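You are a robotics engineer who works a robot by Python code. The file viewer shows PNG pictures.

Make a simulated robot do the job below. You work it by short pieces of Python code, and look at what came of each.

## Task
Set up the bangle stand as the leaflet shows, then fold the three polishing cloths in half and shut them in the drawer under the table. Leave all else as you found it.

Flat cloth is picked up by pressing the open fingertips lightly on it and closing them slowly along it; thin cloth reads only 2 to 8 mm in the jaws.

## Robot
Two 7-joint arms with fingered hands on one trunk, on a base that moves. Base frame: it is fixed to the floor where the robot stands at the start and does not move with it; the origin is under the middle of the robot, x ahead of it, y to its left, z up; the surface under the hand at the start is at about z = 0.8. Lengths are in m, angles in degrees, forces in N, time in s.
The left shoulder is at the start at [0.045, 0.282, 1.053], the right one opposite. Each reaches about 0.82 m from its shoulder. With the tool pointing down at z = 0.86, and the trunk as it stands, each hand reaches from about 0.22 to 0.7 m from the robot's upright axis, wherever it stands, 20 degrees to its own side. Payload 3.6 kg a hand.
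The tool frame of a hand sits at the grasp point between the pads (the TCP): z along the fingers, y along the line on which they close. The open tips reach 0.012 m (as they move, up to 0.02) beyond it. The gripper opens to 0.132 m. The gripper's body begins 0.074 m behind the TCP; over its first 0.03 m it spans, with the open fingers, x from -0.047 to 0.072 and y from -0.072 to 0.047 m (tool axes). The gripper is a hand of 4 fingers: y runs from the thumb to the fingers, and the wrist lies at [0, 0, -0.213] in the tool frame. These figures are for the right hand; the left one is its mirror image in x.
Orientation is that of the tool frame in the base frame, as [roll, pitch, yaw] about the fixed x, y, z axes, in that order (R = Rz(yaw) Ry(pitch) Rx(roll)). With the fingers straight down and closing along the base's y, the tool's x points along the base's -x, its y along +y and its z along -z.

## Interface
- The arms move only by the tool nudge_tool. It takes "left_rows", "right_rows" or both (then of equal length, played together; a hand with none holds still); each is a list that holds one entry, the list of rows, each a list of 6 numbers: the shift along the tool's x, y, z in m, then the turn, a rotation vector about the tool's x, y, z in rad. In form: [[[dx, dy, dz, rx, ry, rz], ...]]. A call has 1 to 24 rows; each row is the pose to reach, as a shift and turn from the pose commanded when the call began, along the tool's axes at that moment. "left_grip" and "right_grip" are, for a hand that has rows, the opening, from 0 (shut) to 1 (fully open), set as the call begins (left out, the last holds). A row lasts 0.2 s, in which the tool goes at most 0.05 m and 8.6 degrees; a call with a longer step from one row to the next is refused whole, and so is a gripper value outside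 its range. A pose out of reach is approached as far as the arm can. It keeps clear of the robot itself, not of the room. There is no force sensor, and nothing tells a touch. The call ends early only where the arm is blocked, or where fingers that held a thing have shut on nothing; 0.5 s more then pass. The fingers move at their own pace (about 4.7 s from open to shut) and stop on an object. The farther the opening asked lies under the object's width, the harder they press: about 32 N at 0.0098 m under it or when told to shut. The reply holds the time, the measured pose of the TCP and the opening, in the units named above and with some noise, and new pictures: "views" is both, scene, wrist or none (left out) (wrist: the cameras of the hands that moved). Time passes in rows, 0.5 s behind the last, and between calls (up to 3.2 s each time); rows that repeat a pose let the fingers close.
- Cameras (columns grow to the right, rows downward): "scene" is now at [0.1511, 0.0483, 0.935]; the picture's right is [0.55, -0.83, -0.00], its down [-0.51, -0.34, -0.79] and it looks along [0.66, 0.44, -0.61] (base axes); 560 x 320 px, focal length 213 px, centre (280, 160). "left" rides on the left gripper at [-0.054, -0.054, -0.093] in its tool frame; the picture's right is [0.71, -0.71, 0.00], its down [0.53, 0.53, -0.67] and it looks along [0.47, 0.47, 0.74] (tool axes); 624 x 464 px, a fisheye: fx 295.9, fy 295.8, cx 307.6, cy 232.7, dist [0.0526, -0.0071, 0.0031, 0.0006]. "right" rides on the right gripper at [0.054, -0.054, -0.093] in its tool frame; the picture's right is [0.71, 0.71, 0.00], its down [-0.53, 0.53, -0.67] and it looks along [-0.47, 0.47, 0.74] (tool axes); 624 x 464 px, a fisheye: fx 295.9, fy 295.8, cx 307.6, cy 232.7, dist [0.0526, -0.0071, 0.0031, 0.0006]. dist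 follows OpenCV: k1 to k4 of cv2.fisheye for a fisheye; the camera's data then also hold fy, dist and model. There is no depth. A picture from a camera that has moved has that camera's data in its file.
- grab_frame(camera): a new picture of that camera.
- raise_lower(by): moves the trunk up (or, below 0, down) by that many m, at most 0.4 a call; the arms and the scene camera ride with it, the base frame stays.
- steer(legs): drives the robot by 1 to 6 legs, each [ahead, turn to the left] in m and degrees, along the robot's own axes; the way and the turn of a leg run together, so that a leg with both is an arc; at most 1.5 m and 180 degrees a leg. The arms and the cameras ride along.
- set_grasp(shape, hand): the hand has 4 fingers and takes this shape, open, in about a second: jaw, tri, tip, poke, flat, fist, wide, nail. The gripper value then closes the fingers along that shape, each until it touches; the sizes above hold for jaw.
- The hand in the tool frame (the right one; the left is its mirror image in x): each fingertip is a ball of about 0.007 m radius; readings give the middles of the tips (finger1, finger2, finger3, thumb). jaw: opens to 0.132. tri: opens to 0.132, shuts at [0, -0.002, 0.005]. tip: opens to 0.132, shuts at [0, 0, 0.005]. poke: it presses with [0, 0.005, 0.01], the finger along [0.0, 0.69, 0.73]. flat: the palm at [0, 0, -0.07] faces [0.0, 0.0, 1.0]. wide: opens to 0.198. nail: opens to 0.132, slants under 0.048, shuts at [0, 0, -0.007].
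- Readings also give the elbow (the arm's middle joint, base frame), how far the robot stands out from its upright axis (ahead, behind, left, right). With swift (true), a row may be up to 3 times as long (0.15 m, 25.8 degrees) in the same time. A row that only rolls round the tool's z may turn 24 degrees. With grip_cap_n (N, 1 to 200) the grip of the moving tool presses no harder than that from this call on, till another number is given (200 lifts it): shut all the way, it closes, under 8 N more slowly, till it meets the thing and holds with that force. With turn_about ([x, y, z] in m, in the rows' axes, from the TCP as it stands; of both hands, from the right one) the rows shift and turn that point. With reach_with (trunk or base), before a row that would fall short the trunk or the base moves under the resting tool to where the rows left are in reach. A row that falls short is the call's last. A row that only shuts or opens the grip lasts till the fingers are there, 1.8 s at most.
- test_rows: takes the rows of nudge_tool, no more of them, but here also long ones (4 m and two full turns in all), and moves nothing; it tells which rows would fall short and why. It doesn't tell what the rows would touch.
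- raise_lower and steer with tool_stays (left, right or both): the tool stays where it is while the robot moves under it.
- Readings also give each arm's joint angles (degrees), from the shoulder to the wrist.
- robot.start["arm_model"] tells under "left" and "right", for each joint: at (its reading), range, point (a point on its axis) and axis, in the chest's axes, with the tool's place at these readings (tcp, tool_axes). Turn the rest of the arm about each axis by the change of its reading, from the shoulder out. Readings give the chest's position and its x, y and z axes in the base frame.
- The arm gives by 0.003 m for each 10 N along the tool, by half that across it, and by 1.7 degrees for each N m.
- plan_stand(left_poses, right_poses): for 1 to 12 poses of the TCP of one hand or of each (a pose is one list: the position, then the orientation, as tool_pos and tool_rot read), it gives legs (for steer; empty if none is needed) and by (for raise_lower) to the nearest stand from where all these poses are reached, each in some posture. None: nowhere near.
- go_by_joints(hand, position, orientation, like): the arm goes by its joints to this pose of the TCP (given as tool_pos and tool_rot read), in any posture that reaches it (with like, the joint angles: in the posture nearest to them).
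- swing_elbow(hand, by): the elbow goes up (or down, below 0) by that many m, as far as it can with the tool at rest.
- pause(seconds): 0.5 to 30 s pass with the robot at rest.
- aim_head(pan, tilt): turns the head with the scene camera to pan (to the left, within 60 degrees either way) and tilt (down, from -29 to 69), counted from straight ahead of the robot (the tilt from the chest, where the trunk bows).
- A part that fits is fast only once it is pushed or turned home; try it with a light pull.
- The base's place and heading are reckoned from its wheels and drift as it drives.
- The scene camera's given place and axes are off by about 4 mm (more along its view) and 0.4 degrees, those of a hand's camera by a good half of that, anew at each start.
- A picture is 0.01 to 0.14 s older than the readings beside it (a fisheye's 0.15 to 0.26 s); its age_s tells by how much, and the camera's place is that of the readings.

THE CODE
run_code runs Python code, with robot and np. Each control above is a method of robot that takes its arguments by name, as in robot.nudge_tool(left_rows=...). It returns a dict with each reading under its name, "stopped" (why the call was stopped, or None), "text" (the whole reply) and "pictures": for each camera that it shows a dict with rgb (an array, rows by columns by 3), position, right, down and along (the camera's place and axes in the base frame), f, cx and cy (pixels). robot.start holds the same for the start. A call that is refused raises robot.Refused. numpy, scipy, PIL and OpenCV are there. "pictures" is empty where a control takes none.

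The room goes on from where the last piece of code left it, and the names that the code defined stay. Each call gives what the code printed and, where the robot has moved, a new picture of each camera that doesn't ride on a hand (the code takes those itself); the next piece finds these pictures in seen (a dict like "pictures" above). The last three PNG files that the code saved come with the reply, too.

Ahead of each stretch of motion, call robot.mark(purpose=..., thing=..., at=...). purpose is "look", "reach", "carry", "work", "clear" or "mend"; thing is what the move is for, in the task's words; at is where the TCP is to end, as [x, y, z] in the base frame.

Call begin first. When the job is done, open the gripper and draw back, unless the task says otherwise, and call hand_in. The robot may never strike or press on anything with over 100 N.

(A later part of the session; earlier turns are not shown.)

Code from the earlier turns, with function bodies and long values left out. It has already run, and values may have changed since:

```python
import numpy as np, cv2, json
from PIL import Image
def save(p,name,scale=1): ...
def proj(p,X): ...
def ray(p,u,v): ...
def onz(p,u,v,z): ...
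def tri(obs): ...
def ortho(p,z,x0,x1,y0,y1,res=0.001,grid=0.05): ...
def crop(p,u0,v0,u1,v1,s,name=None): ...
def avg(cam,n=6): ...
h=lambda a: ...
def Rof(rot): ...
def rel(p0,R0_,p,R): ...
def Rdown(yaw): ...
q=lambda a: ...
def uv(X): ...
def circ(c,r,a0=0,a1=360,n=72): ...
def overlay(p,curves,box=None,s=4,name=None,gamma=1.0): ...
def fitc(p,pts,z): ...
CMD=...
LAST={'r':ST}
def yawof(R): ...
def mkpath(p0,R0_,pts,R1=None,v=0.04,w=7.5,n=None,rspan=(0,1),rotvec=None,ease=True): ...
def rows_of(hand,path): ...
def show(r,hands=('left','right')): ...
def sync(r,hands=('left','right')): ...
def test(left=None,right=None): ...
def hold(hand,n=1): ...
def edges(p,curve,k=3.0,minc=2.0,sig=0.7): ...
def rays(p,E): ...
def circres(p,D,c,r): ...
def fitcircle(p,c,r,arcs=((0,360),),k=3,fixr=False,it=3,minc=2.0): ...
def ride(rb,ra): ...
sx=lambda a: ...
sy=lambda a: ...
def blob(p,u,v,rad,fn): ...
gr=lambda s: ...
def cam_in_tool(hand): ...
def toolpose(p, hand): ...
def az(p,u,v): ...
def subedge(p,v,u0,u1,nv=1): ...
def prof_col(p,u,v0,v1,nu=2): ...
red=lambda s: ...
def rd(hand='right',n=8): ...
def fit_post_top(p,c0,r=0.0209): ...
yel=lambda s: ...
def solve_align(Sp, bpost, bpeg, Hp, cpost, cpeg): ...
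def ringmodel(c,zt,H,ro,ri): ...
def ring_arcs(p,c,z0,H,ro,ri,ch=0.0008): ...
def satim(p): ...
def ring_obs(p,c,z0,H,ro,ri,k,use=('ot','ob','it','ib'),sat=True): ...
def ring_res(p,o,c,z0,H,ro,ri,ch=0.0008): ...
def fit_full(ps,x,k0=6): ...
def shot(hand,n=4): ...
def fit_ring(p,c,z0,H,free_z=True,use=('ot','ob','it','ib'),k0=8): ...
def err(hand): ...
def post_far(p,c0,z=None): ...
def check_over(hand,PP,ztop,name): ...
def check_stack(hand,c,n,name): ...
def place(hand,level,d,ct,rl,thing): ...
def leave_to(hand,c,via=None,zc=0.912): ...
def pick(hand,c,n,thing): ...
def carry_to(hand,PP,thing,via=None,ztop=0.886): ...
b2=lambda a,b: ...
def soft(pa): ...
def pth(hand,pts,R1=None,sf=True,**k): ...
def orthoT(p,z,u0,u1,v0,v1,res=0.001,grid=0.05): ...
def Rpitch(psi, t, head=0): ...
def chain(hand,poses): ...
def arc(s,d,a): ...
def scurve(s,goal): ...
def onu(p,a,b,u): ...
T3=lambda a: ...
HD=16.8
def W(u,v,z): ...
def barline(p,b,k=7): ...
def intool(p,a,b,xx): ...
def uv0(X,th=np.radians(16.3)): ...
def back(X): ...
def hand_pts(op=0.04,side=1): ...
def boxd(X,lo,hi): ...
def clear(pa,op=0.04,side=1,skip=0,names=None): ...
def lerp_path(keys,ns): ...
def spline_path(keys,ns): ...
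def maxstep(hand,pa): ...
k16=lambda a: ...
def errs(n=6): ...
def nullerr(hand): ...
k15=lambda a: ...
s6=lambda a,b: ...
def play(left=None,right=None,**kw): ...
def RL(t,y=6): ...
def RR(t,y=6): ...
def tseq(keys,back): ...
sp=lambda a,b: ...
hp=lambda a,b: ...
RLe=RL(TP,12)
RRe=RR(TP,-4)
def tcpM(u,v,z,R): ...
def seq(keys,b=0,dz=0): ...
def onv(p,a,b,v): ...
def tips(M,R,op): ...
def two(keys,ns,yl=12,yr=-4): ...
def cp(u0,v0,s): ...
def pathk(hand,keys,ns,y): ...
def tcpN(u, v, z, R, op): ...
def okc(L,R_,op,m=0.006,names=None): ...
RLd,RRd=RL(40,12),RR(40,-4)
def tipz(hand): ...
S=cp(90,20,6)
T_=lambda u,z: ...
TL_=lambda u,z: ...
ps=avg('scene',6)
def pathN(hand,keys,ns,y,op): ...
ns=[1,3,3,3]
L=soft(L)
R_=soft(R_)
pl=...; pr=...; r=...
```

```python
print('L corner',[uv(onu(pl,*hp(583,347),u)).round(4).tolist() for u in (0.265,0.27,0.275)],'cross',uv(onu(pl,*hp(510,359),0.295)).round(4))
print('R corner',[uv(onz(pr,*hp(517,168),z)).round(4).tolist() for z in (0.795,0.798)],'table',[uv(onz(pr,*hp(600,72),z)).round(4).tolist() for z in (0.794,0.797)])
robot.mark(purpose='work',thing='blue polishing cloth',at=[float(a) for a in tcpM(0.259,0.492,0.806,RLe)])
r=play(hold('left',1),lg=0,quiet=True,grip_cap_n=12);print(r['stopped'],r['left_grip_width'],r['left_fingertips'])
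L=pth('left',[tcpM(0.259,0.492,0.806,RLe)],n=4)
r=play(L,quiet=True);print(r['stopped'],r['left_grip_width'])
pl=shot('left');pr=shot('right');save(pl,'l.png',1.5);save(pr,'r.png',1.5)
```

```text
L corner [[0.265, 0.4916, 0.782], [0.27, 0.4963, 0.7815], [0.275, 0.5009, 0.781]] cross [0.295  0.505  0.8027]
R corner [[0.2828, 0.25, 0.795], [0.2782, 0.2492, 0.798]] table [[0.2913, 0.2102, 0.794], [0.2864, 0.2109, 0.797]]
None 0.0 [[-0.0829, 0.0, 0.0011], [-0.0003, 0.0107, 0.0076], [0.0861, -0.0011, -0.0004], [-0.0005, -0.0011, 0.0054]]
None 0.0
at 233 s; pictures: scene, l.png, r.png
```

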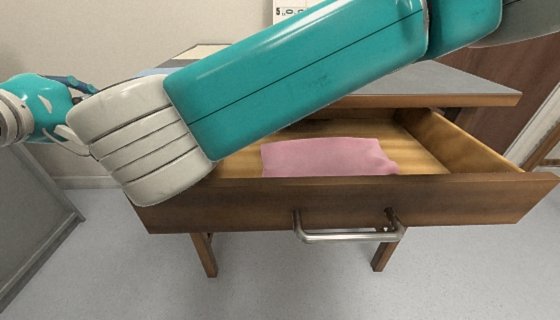

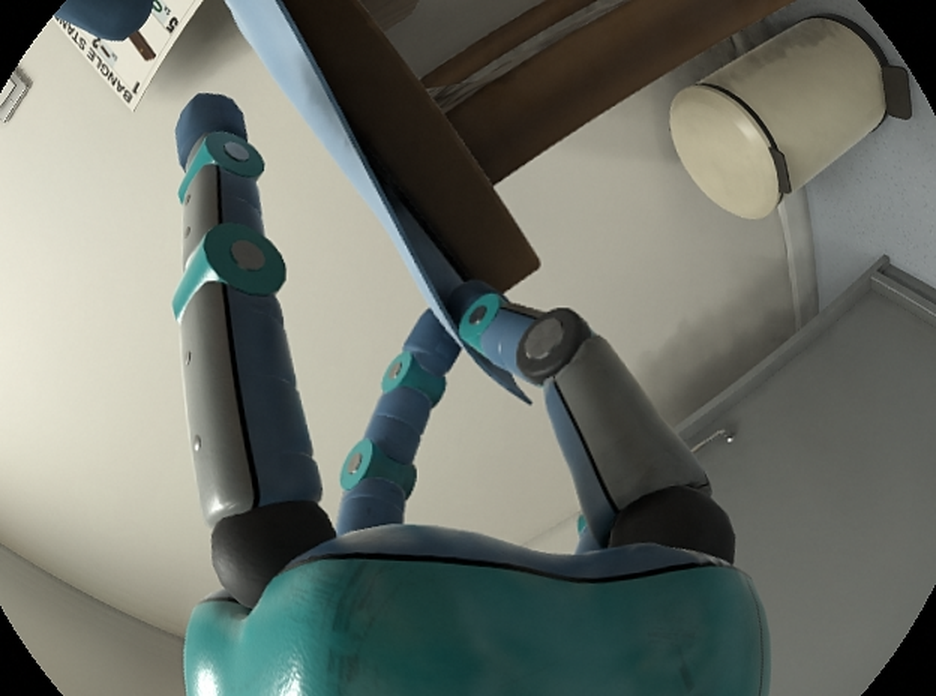

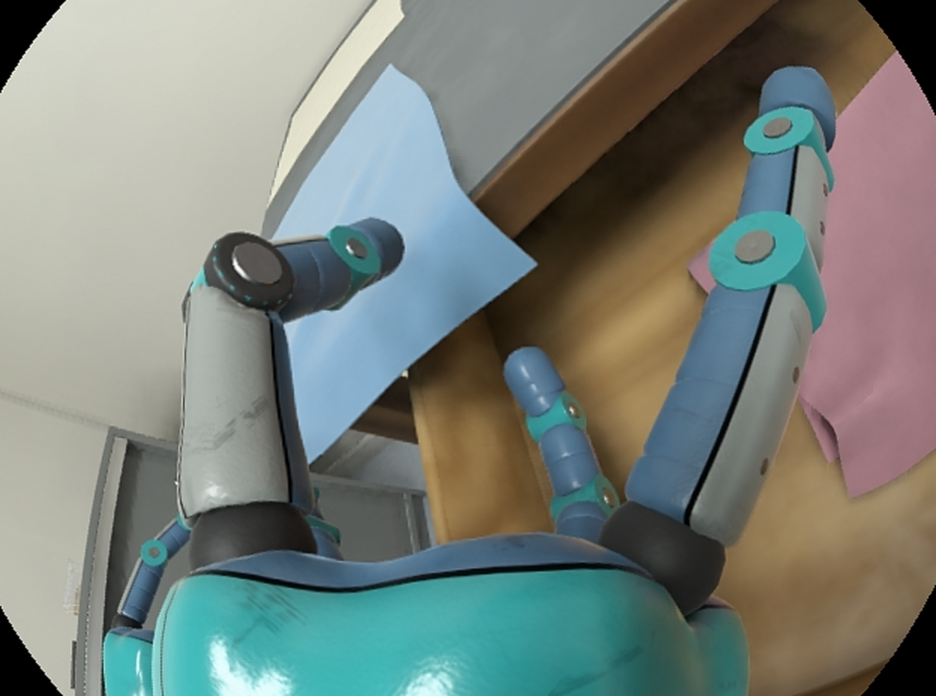

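```python
print('cross',uv(onz(pr,*hp(470,196),0.796)).round(4),'far corner',uv(onz(pr,*hp(391,65),0.798)).round(4))
for v in (0.265,0.27,0.275): print(v,uv(onv(pr,*hp(538,264),v)).round(4))
for u in (0.255,0.26,0.265): print(u,[uv(onu(pr,*hp(*q),u)).round(4).tolist() for q in [(538,264),(490,305),(420,360),(312,460)]])
print('Lcorner',[uv(onv(pl,*hp(532,404),v)).round(4).tolist() for v in (0.51,0.515,0.52)])
print(tipz('right'),tipz('left'))
```

```text
cross [0.2897 0.2687 0.796 ] far corner [0.492  0.2846 0.798 ]
0.265 [0.2618 0.265  0.7779]
0.27 [0.2748 0.27   0.7654]
0.275 [0.2878 0.275  0.7529]
0.255 [[0.255, 0.2624, 0.7845], [0.255, 0.2825, 0.7848], [0.255, 0.3149, 0.7873], [0.255, 0.3991, 0.7865]]
0.26 [[0.26, 0.2643, 0.7797], [0.26, 0.2855, 0.78], [0.26, 0.3197, 0.7827], [0.26, 0.4085, 0.7818]]
0.265 [[0.265, 0.2662, 0.7748], [0.265, 0.2886, 0.7753], [0.265, 0.3245, 0.778], [0.265, 0.4179, 0.7771]]
Lcorner [[0.2352, 0.51, 0.804], [0.2402, 0.515, 0.8046], [0.2451, 0.52, 0.8053]]
[[0.2303, 0.1891, 0.7973], [0.2376, 0.2864, 0.7699], [0.235, 0.3789, 0.8088], [0.253, 0.2827, 0.8269]] [[0.26, 0.4117, 0.824], [0.2641, 0.4942, 0.8157], [0.2527, 0.5691, 0.7916], [0.259, 0.4916, 0.8052]]
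at 233 s; pictures: none, as the robot has not moved
```

```python
robot.mark(purpose='reach',thing='blue polishing cloth',at=[float(a) for a in tcpM(0.273,0.283,0.794,RRe)])
R_=pth('right',[tcpM(0.255,0.283,0.793,RRe),tcpM(0.273,0.283,0.793,RRe)],n=4)
r=play(right=R_,quiet=True);print(r['stopped'],err('right'))
r=play(right=hold('right',1),rg=0,quiet=True,grip_cap_n=12);print(r['stopped'],r['right_grip_width'],r['right_fingertips'])
pr=shot('right');crop(pr,170,50,430,330,3,'r.png')
DZ=0.006
L,R_=two([(0.258,0.490,0.283,0.825,72),(0.245,0.455,0.249,0.91,52),(0.225,0.36,0.154,1.005,28),(0.205,0.26,0.054,1.025,20),(0.19,0.226,0.020,1.0,17)],[2,4,5,3,3])
L=soft(L);R_=soft(R_)
print(maxstep('left',L),maxstep('right',R_),okc(L,R_,0),test(L,R_))
```

```text
None [-0.     -0.0008  0.0005]
None 0.0 [[0.0881, -0.0003, -0.0034], [0.0002, 0.0075, 0.0074], [-0.0856, 0.0001, -0.0012], [0.0002, -0.0055, 0.005]]
clear {'bar': 0.231, 'front': 0.036, 'table': 0.025, 'sideL': 0.038, 'sideR': 0.335} {'bar': 0.121, 'front': 0.045, 'table': 0.017, 'sideL': 0.041, 'sideR': 0.225} BAD []
(np.float64(0.0402), np.float64(5.9)) (np.float64(0.0402), np.float64(5.9)) True True
at 237 s; pictures: scene, r.png
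```

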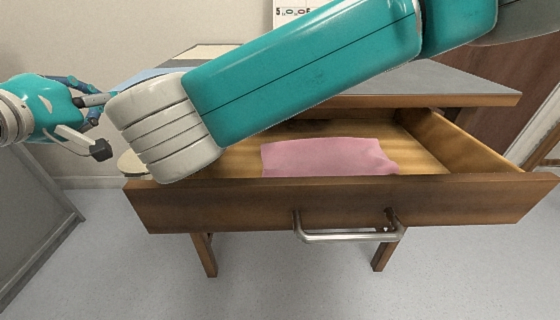

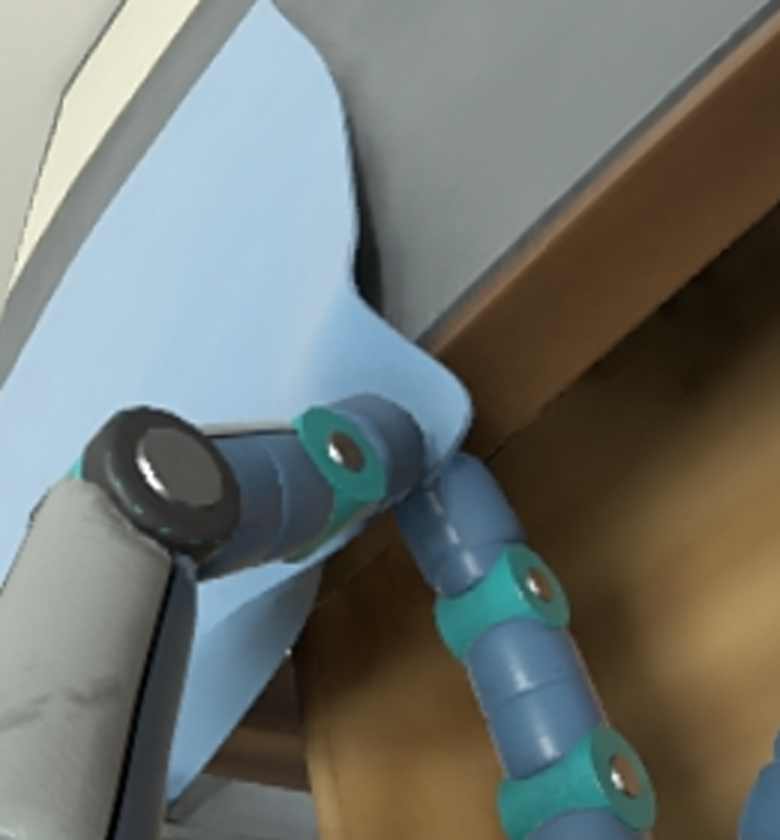

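```python
robot.mark(purpose='carry',thing='blue polishing cloth',at=[float(a) for a in L[-1][0]])
r=play(L,R_,quiet=True);print(r['stopped'],err('left'),err('right'),r['left_grip_width'],r['right_grip_width'])
```

```text
None [0.0004 0.0003 0.    ] [ 0.0005 -0.0002  0.0021] 0.0 0.0
at 241 s; pictures: scene
```

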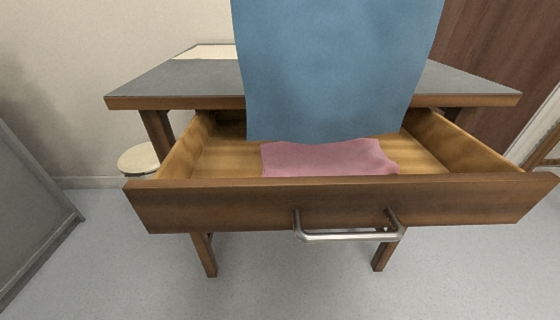

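```python
ps=avg('scene',4);pl=shot('left');pr=shot('right')
crop(ps,200,0,480,200,4,'s.png');save(pl,'l.png',1.5);save(pr,'r.png',1.5)
```

```text
at 243 s; pictures: s.png, l.png, r.png
```

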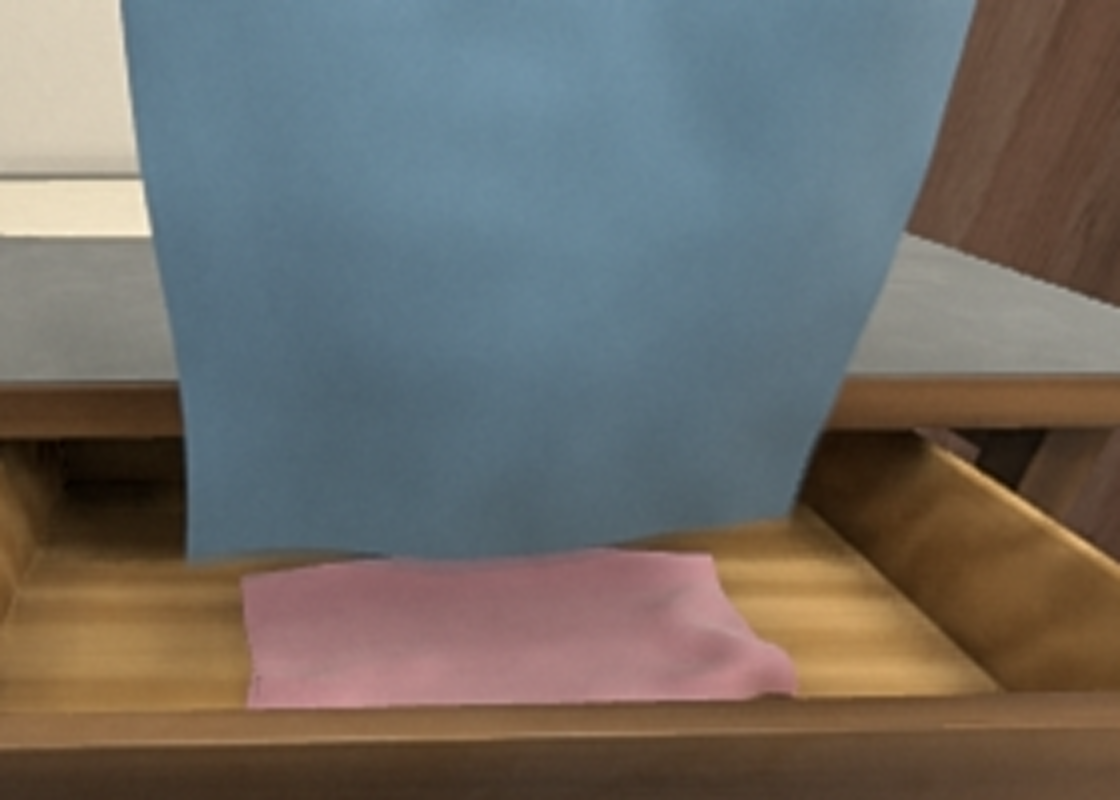

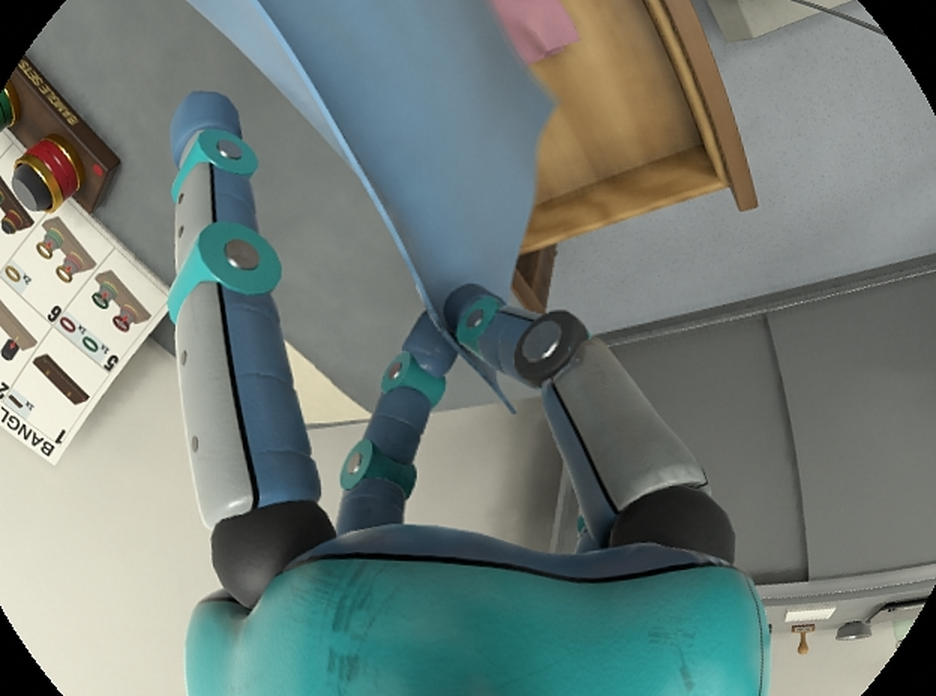

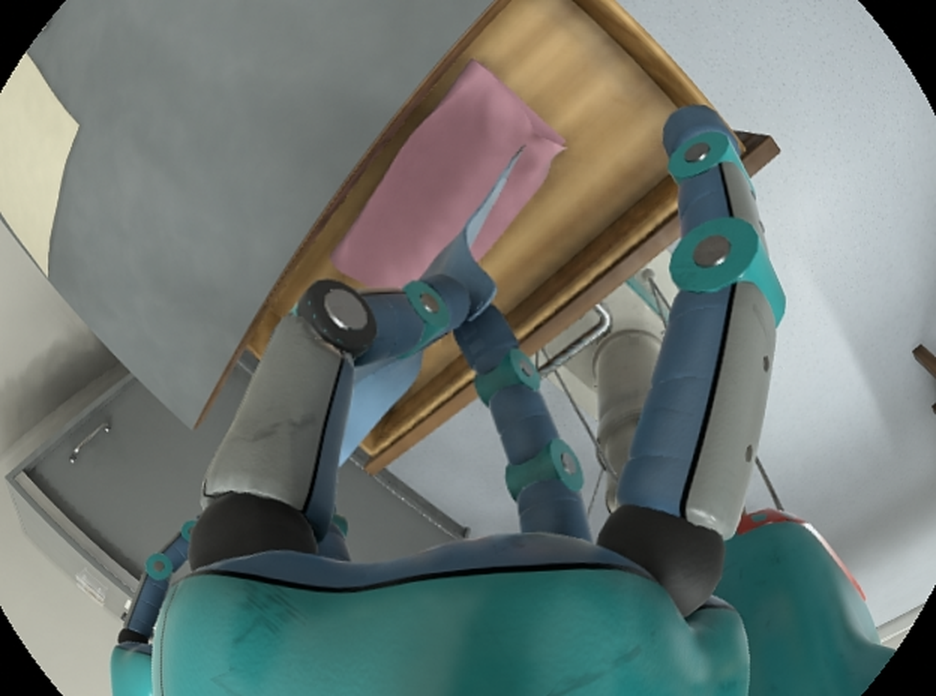

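```python
S=cp(200,0,4)
X,e=tri([(ps,*S(188,564)),(pl,*hp(557,104))]);print('BL',uv(X).round(4),e)
X,e=tri([(ps,*S(790,518)),(pr,*hp(525,145))]);print('BR',uv(X).round(4),e)
print('pink',[uv(onz(pr,*hp(*q),0.70)).round(3).tolist() for q in [(473,59),(567,146),(495,245),(400,155),(333,260)]],[uv(onz(pl,*hp(*q),0.70)).round(3).tolist() for q in [(579,38),(530,65)]])
print('mid',[uv(onu(ps,*S(*q),0.195)).round(3).tolist() for q in [(300,549),(470,562),(650,540)]])
print(uv(pl['tcp']).round(4),uv(pr['tcp']).round(4))
```

```text
BL [0.1953 0.2462 0.7655] [[1.3, 0.3], [0.8, 1.8]]
BR [ 0.2139 -0.0013  0.7724] [[0.7, 0.2], [-1.0, 0.1]]
pink [[0.298, -0.019, 0.7], [0.188, -0.02, 0.7], [0.169, 0.091, 0.7], [0.291, 0.09, 0.7], [0.279, 0.224, 0.7]] [[0.168, 0.219, 0.7], [0.214, 0.222, 0.7]]
mid [[0.195, 0.204, 0.772], [0.195, 0.136, 0.765], [0.195, 0.066, 0.774]]
[0.1904 0.2259 1.0005] [0.1909 0.0207 0.9964]
at 243 s; pictures: none, as the robot has not moved
```

```python
ns=[3,2,2,3,3,2,3]
L=pathk('left',[(0.170,0.226,0.962,16),(0.170,0.226,0.936,15),(0.203,0.226,0.912,15),(0.252,0.226,0.876,15),(0.274,0.226,0.832,16),(0.254,0.226,0.802,17),(0.228,0.226,0.770,18)],ns,12)
R_=pathk('right',[(0.163,0.020,0.955,16),(0.163,0.020,0.926,15),(0.200,0.020,0.902,15),(0.252,0.020,0.868,16),(0.276,0.020,0.828,18),(0.258,0.020,0.798,20),(0.234,0.020,0.768,22)],ns,-4)
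L=soft(L);R_=soft(R_)
print(maxstep('left',L),maxstep('right',R_))
if okc(L,R_,0) and test(L,R_):
    robot.mark(purpose='work',thing='blue polishing cloth',at=[float(a) for a in W(0.2,0.226,0.732)])
    r=play(L,R_,quiet=True);print(r['stopped'],err('left'),err('right'),r['left_grip_width'],r['right_grip_width'])
    ps=avg('scene',6);crop(ps,200,40,480,200,4,'s.png')
    pl=shot('left');pr=shot('right');save(pl,'l.png',1.5);save(pr,'r.png',1.5)
```

```text
(np.float64(0.0238), np.float64(0.6)) (np.float64(0.0258), np.float64(1.0))
clear {'bar': 0.133, 'front': 0.073, 'table': 0.014, 'sideL': 0.02, 'sideR': 0.233} {'bar': 0.143, 'front': 0.082, 'table': 0.01, 'sideL': 0.224, 'sideR': 0.025} BAD []
None [-0.0002  0.0004 -0.0004] [-0.0001 -0.0014  0.0017] 0.0 0.0
at 248 s; pictures: scene, s.png, l.png, r.png
```

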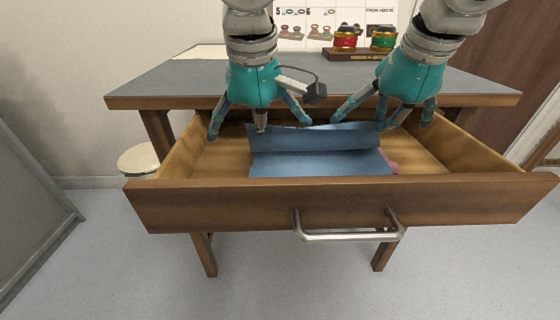

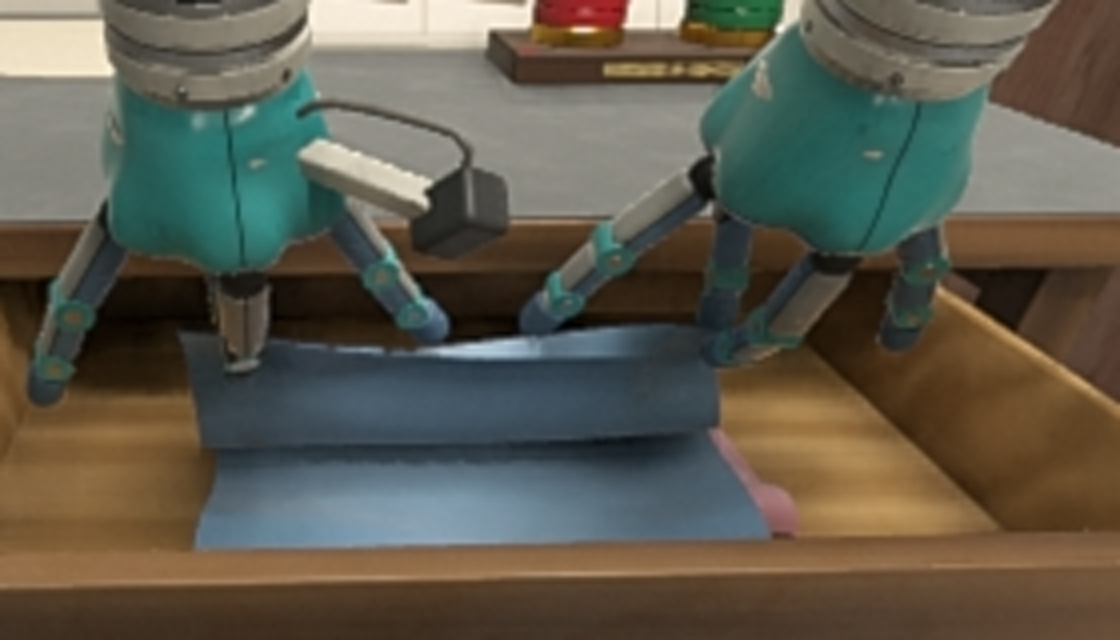

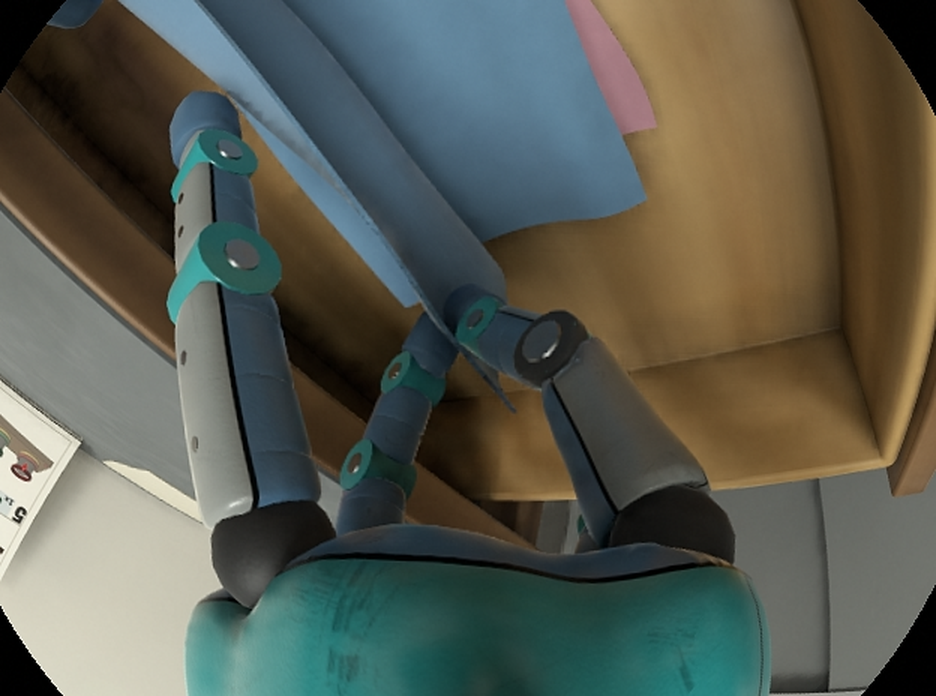

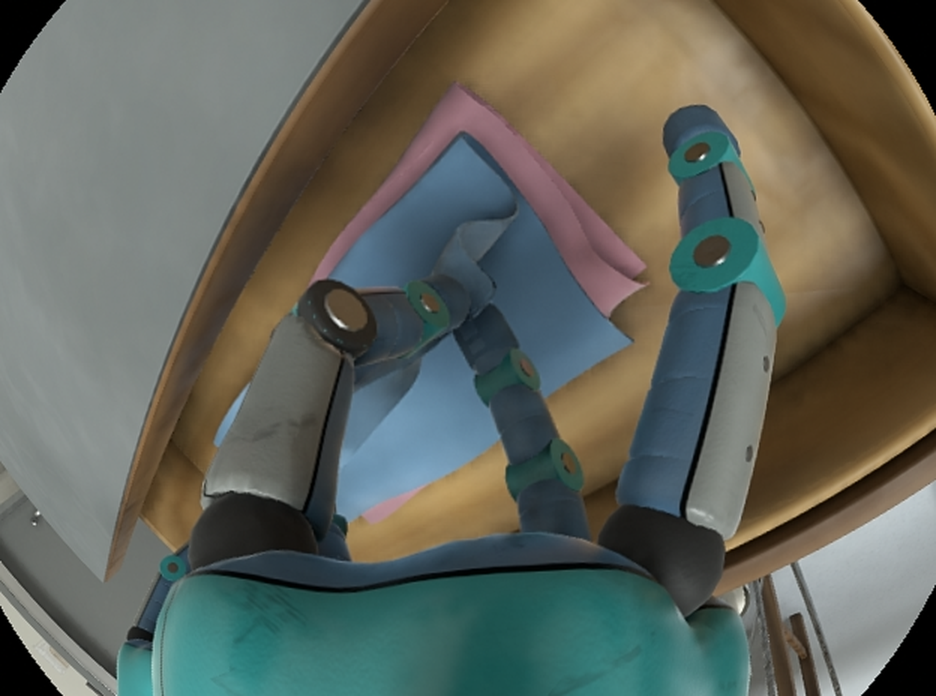

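```python
for z in (0.696,0.703): print(z,'BL',uv(onz(pl,*hp(646,201),z)).round(4),'edge',uv(onz(pl,*hp(568,5),z)).round(4),'BR',uv(onz(pr,*hp(634,341),z)).round(4),'mid',uv(onz(pr,*hp(490,445),z)).round(4))
for z in (0.705,0.715): print(z,'foldL',uv(onz(pl,*hp(408,307),z)).round(4),'foldR',uv(onz(pr,*hp(463,132),z)).round(4),'bendL',uv(onz(pl,*hp(503,280),z)).round(4),'bendR',uv(onz(pr,*hp(516,205),z)).round(4))
print('top corner L',[uv(onu(pl,*hp(515,412),u)).round(4).tolist() for u in (0.215,0.225)],[uv(onu(ps,*cp(200,40,4)(178,330),u)).round(4).tolist() for u in (0.215,0.225)])
print(uv(pl['tcp']).round(4),uv(pr['tcp']).round(4))
```

```text
0.696 BL [0.1833 0.2493 0.696 ] edge [0.1784 0.1743 0.696 ] BR [0.1709 0.0028 0.696 ] mid [0.1689 0.0954 0.696 ]
0.703 BL [0.1822 0.2452 0.703 ] edge [0.1776 0.1737 0.703 ] BR [0.1738 0.0012 0.703 ] mid [0.1719 0.0902 0.703 ]
0.705 foldL [0.3053 0.2571 0.705 ] foldR [ 0.2813 -0.0066  0.705 ] bendL [0.2506 0.259  0.705 ] bendR [ 0.2472 -0.0009  0.705 ]
0.715 foldL [0.2951 0.2503 0.715 ] foldR [ 0.2792 -0.0084  0.715 ] bendL [0.2443 0.2521 0.715 ] bendR [ 0.247  -0.0031  0.715 ]
top corner L [[0.215, 0.2375, 0.7906], [0.225, 0.2518, 0.7803]] [[0.215, 0.252, 0.7885], [0.225, 0.2536, 0.7836]]
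[0.2278 0.2263 0.7702] [0.2335 0.0193 0.7701]
at 248 s; pictures: none, as the robot has not moved
```

```python
L=pathk('left',[(0.212,0.225,0.748,19),(0.203,0.225,0.731,20)],[2,2],12)
R_=pathk('right',[(0.210,0.019,0.748,22),(0.196,0.019,0.732,22)],[2,2],-4)
L2=[(W(0.203,0.225,0.731),RL(20,12))]*2+[(W(0.201,0.225,0.732),RL(20,12)),(W(0.197,0.225,0.735),RL(18,12)),(W(0.190,0.225,0.741),RL(16,12)),(W(0.183,0.225,0.752),RL(14,12)),(W(0.182,0.225,0.775),RL(14,12)),(W(0.184,0.225,0.795),RL(15,12)),(W(0.185,0.225,0.80),RL(15,12))]
R2=[(W(0.196,0.019,0.732),RR(22,-4))]*2+[(W(0.195,0.019,0.734),RR(22,-4)),(W(0.192,0.019,0.737),RR(21,-4)),(W(0.187,0.019,0.743),RR(19,-4)),(W(0.182,0.019,0.754),RR(17,-4)),(W(0.182,0.019,0.775),RR(16,-4)),(W(0.184,0.019,0.795),RR(16,-4)),(W(0.185,0.019,0.80),RR(16,-4))]
if okc(L,R_,0) and okc(L2,R2,0.035) and test(L+L2,R_+R2):
    r=play(L,R_,quiet=True);print(r['stopped'],err('left'),err('right'))
    robot.mark(purpose='clear',thing='blue polishing cloth',at=[float(a) for a in L2[-1][0]])
    r=play(L2,R2,lg=0.035,rg=0.035,quiet=True);print(r['stopped'],err('left'),err('right'))
    ps=avg('scene',6);crop(ps,200,40,480,200,4,'s.png')
    pl=shot('left');pr=shot('right');save(pl,'l.png',1.5);save(pr,'r.png',1.5)
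```

```text
clear {'bar': 0.083, 'front': 0.022, 'table': 0.045, 'sideL': 0.021, 'sideR': 0.231} {'bar': 0.096, 'front': 0.03, 'table': 0.045, 'sideL': 0.225, 'sideR': 0.023} BAD []
clear {'bar': 0.081, 'front': 0.017, 'table': 0.045, 'sideL': 0.021, 'sideR': 0.231} {'bar': 0.077, 'front': 0.014, 'table': 0.053, 'sideL': 0.225, 'sideR': 0.023} BAD []
None [ 0.0003  0.0001 -0.0006] [-0.0007 -0.0013  0.0018]
None [ 0.0001  0.0006 -0.0005] [ 0.0003 -0.0011  0.0021]
at 252 s; pictures: scene, s.png, l.png, r.png
```

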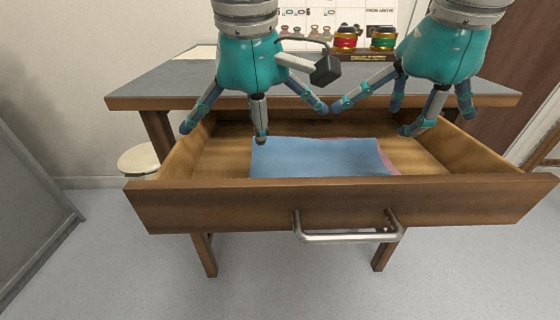

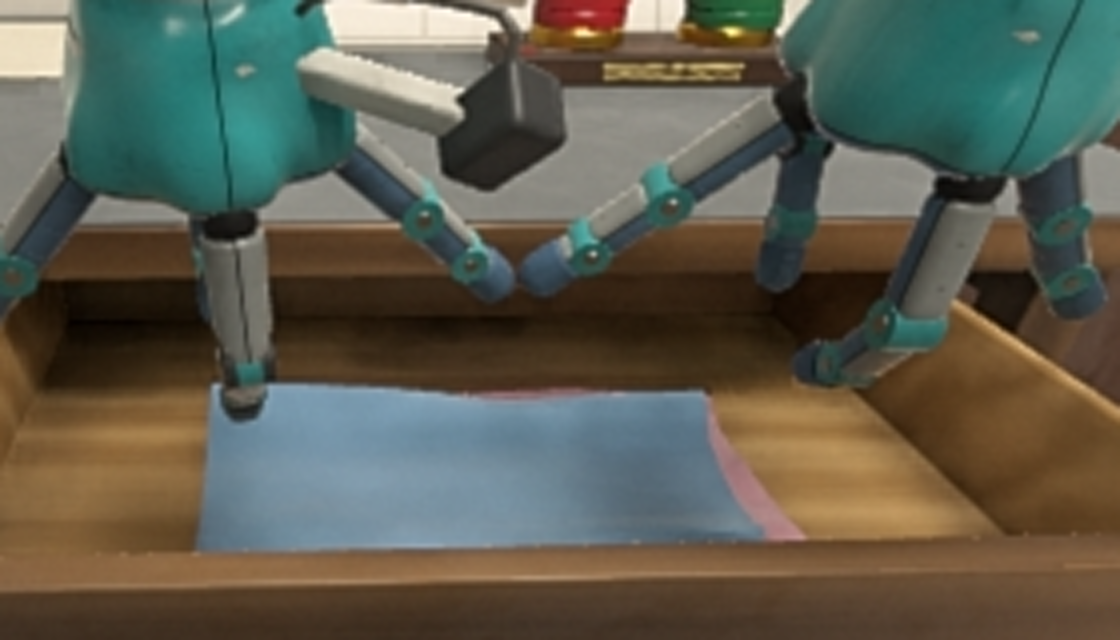

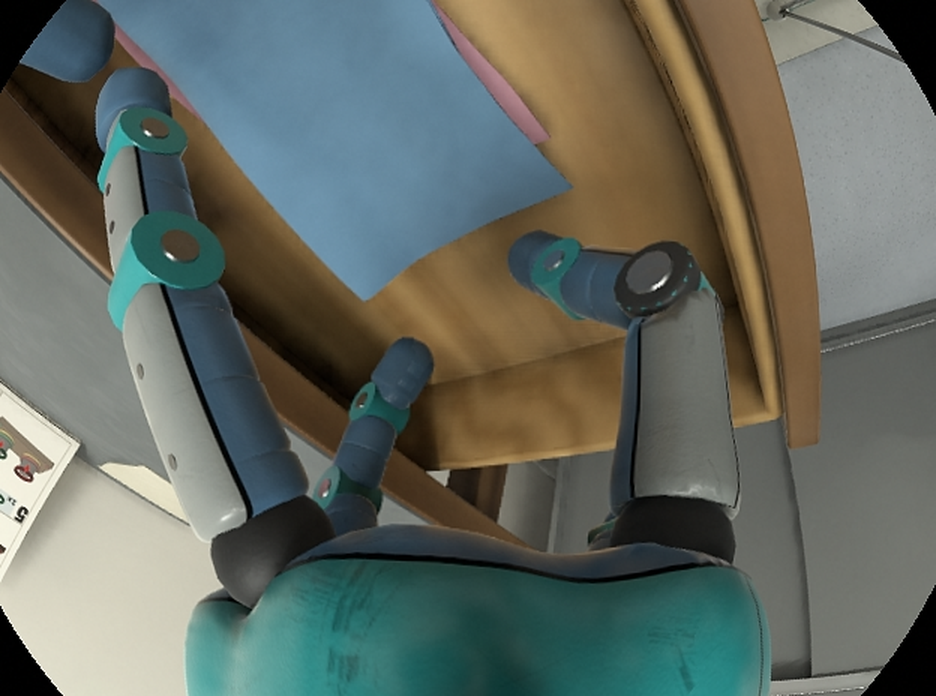

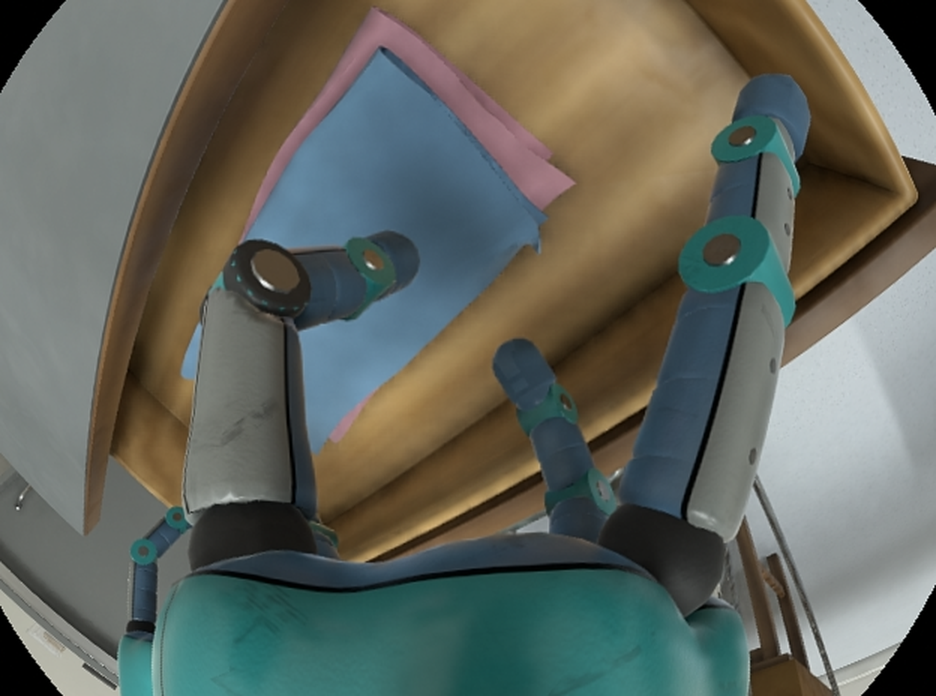

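```python
Image.fromarray(np.hstack([orthoT(pl,0.705,0.12,0.34,-0.05,0.29,0.0006),orthoT(pr,0.705,0.12,0.34,-0.05,0.29,0.0006)])).save('o.png')
crop(pr,320,70,400,190,8,'r.png')
ft=np.array(LAST['r']['left_fingertips']);print(ft)
for t,y in ((45,20),(45,22),(45,24),(45,26)):
    R=RL(t,y);print(t,y,[uv(R@a).round(4).tolist() for a in ft],'cam',uv(R@np.array([-0.054,-0.054,-0.093])).round(3))
RLy=RL(45,23)
hd_=np.radians(LAST['r']['robot x, y, heading'][2]);FW=np.array([np.cos(hd_),np.sin(hd_),0])
for b in (0.13,0.15,0.17):
    print(b,test(left=[(W(0.33,0.34,0.875),RLy),(tcpN(0.622,0.335,0.83,RLy,0.035)-b*FW,RLy),(tcpN(0.622,0.335,0.808,RLy,0.035)-b*FW,RLy),(tcpN(0.45,0.335,0.808,RLy,0.035)-b*FW,RLy)]))
```

```text
[[-0.0975  0.0005 -0.0097]
 [ 0.0006  0.0242  0.0049]
 [ 0.096  -0.0001 -0.0088]
 [-0.001  -0.0242  0.005 ]]
45 20 [[0.0171, -0.0914, 0.0308], [0.0194, 0.0088, 0.0125], [-0.0295, 0.0902, -0.0171], [-0.0123, -0.0092, -0.0194]] cam [-0.089 -0.069  0.043]
45 22 [[0.0193, -0.0902, 0.033], [0.0192, 0.0096, 0.0122], [-0.0317, 0.089, -0.0193], [-0.0121, -0.01, -0.0191]] cam [-0.087 -0.07   0.045]
45 24 [[0.0215, -0.0889, 0.0352], [0.0189, 0.0104, 0.012], [-0.0339, 0.0877, -0.0215], [-0.0118, -0.0108, -0.0189]] cam [-0.085 -0.071  0.046]
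45 26 [[0.0237, -0.0874, 0.0374], [0.0187, 0.0111, 0.0117], [-0.036, 0.0862, -0.0236], [-0.0115, -0.0115, -0.0186]] cam [-0.083 -0.072  0.048]
left hand would fall short: row 3 (row 3: the arm is stretched; short by 0.01 m and 0.0 degrees; another posture of the arm reaches the last pose; with reach_with the robot looks for a place from which the rows are in reach)
left fingertips at the last pose, as now bent (base frame): [[0.267, 0.337, 0.861], [0.238, 0.432, 0.839], [0.165, 0.493, 0.807], [0.213, 0.405, 0.808]]
0.13 False
0.15 True
0.17 True
at 252 s; pictures: scene, o.png, r.png
```

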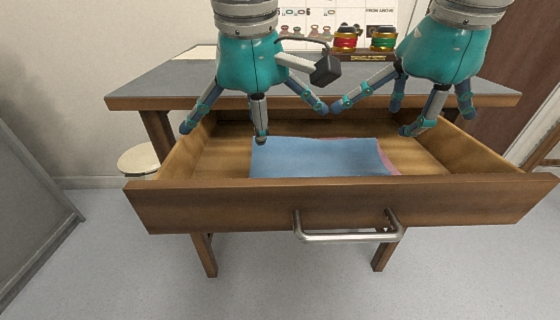

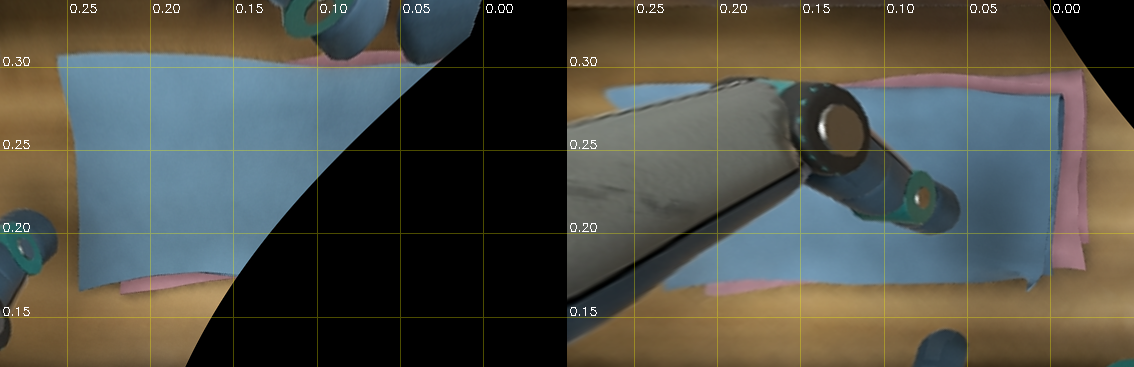

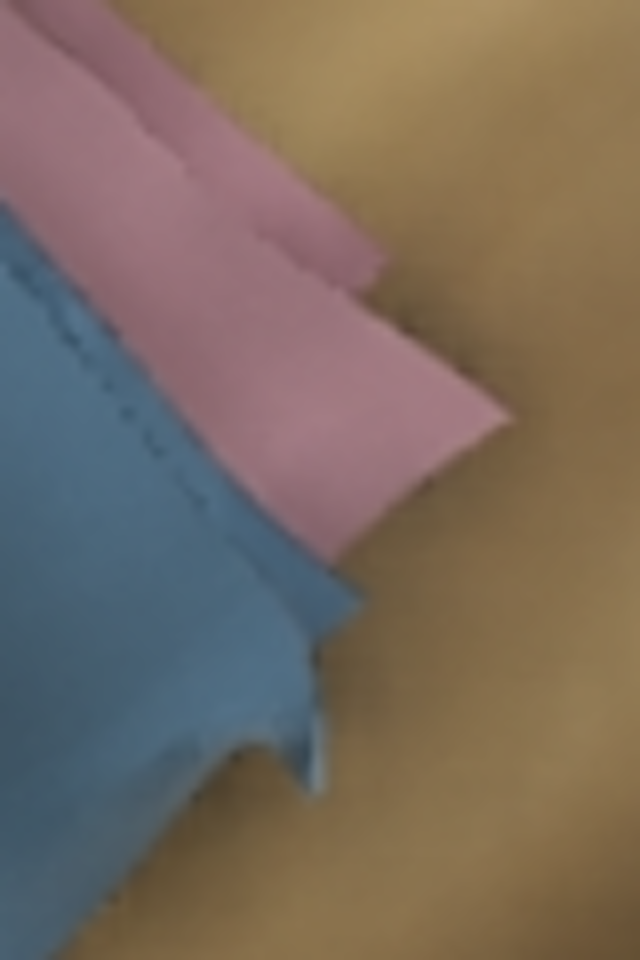

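```python
RLy=Rpitch(-90+22,45,HD-11)
NT=np.array([-0.001,-0.0242,0.005])
def tcpY(u,v,z): return W(u,v,z)-RLy@NT
print([uv(RLy@a).round(4).tolist() for a in ft])
robot.mark(purpose='reach',thing='yellow polishing cloth',at=[float(a) for a in tcpY(0.625,0.33,0.815)])
L=pth('left',[W(0.20,0.24,0.85),W(0.30,0.315,0.885)],RLy,n=7,sf=False)
R_=pth('right',[W(0.185,0.019,0.865)],RR(25,-4),n=7,sf=False)
print(maxstep('left',L))
ok=okc(L,R_,0.035) and test(L+[(tcpY(0.625,0.33,0.808)-0.16*FW,RLy)],R_)
if ok:
    r=play(L,R_,quiet=True);print(r['stopped'])
    rb=LAST['r'];ra=robot.steer(legs=[[0.16,0]]);print(ra['stopped'],ra['robot x, y, heading'],uv(ra['robot x, y, heading'][:2]).round(3));ride(rb,ra);LAST['r']=ra
    print(uv(CMD['left'][0]).round(3),uv(CMD['right'][0]).round(3))
    ps=avg('scene',6);save(ps,'s.png',2);pl=shot('left');save(pl,'l.png',1.5)
    Image.fromarray(np.hstack([orthoT(ps,0.807,0.28,0.9,0.2,0.56,0.001),orthoT(pl,0.806,0.28,0.9,0.2,0.56,0.001)])).save('o.png')
```

```text
[[0.0017, -0.0922, 0.033], [0.0207, 0.0058, 0.0122], [-0.0142, 0.0934, -0.0193], [-0.0138, -0.0075, -0.0191]]
(np.float64(0.0425), np.float64(6.9))
clear {'bar': 0.125, 'front': 0.058, 'table': 0.055, 'sideL': 0.044, 'sideR': 0.24} {'bar': 0.118, 'front': 0.052, 'table': 0.072, 'sideL': 0.23, 'sideR': 0.044} BAD []
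None
None [-0.1591, 0.1754, 21.1] [-0.102  0.214]
[0.463 0.329 0.884] [0.348 0.032 0.865]
at 255 s; pictures: scene, s.png, l.png, o.png
```

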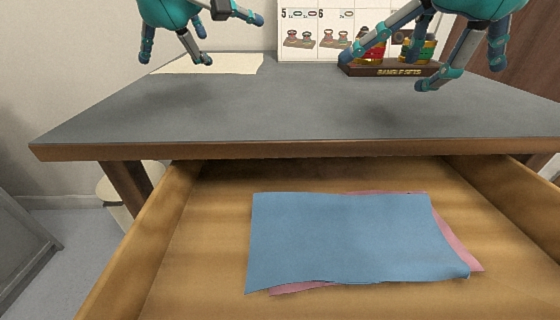

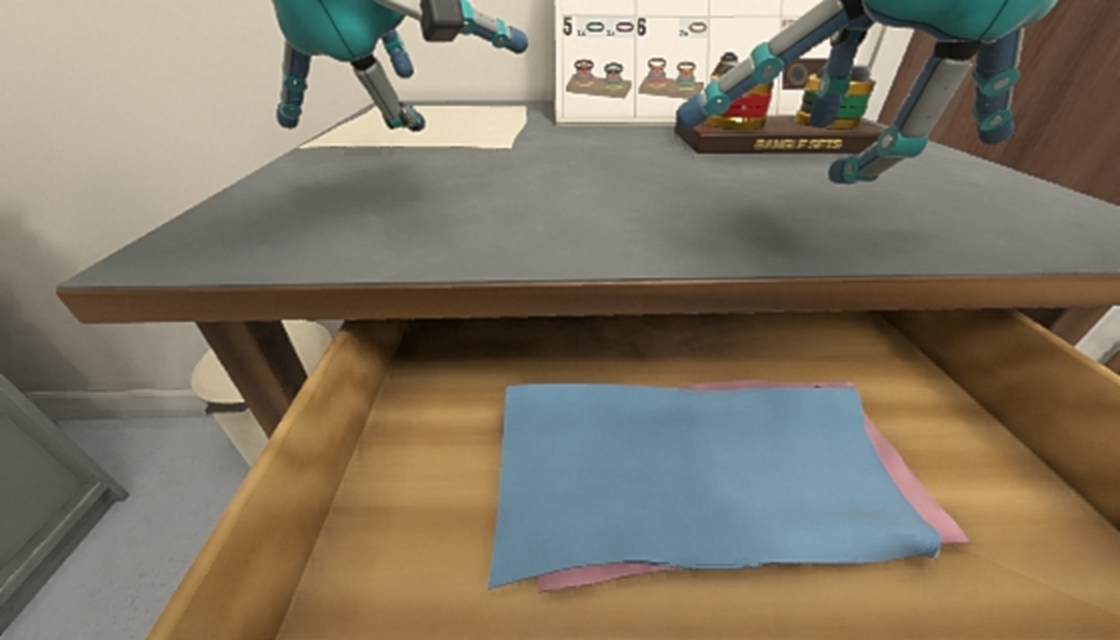

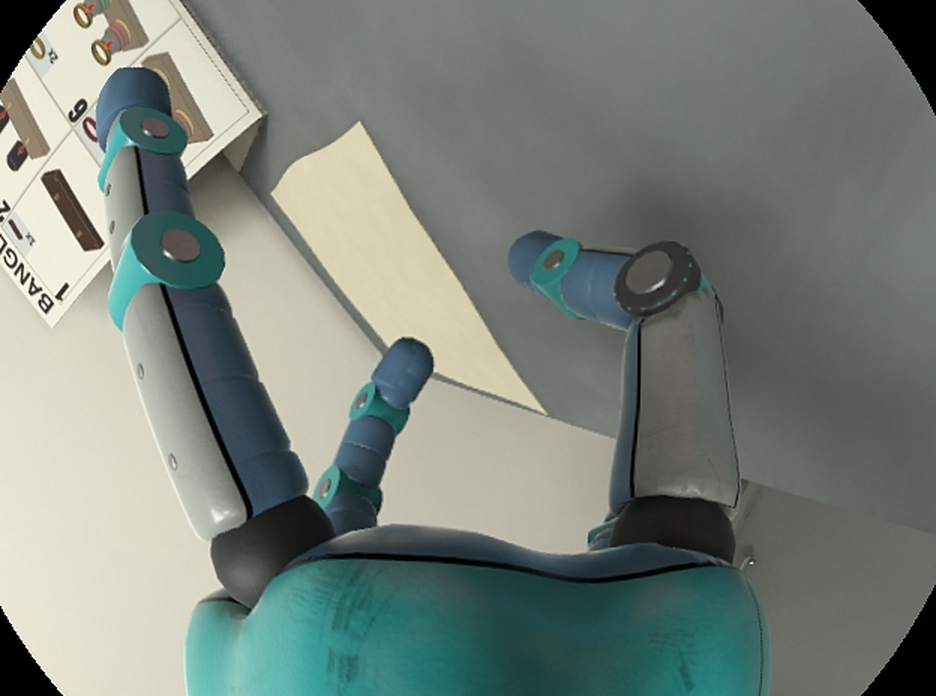

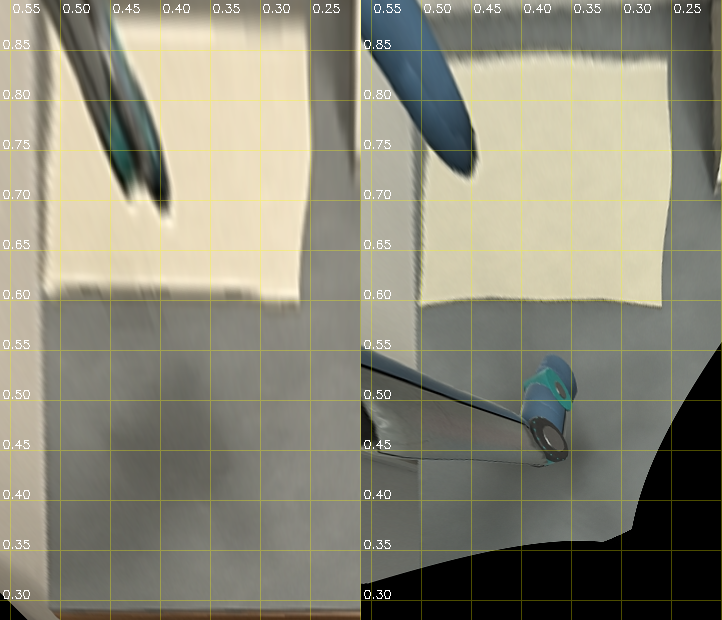

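```python
nullerr('left')
L=pth('left',[tcpY(0.58,0.33,0.845),tcpY(0.636,0.33,0.816)],RLy,n=8)
print(maxstep('left',L))
if test(left=L+[(tcpY(0.636,0.33,0.807),RLy)]):
    r=play(L,quiet=True);e0=shot('left',6)['tcp']-CMD['left'][0];print(r['stopped'],uv(e0).round(4),tipz('left'))
    L=[(tcpY(0.636,0.33,0.811)-e0,RLy),(tcpY(0.636,0.33,0.809)-e0,RLy)]
    r=play(L,quiet=True);e1=shot('left',6)['tcp']-CMD['left'][0];print(r['stopped'],uv(e1-e0).round(4),tipz('left'),r['left_fingertips'])
    pl=shot('left');save(pl,'l.png',1.5);ps=avg('scene',6);crop(ps,140,10,300,100,7,'s.png')
```

```text
(np.float64(0.0447), np.float64(0.0))
None [-0.0001  0.0009 -0.0006] [[0.6515, 0.2461, 0.8673], [0.6703, 0.3442, 0.8467], [0.6354, 0.4318, 0.8155], [0.6358, 0.331, 0.8154]]
None [ 0.     -0.0007  0.0016] [[0.6514, 0.2446, 0.8627], [0.6705, 0.3426, 0.8419], [0.6357, 0.4302, 0.8106], [0.6368, 0.3304, 0.8114]] [[-0.0975, 0.0005, -0.0097], [0.0006, 0.0242, 0.0049], [0.096, -0.0001, -0.0088], [-0.0003, -0.0228, 0.0049]]
at 259 s; pictures: scene, l.png, s.png
```

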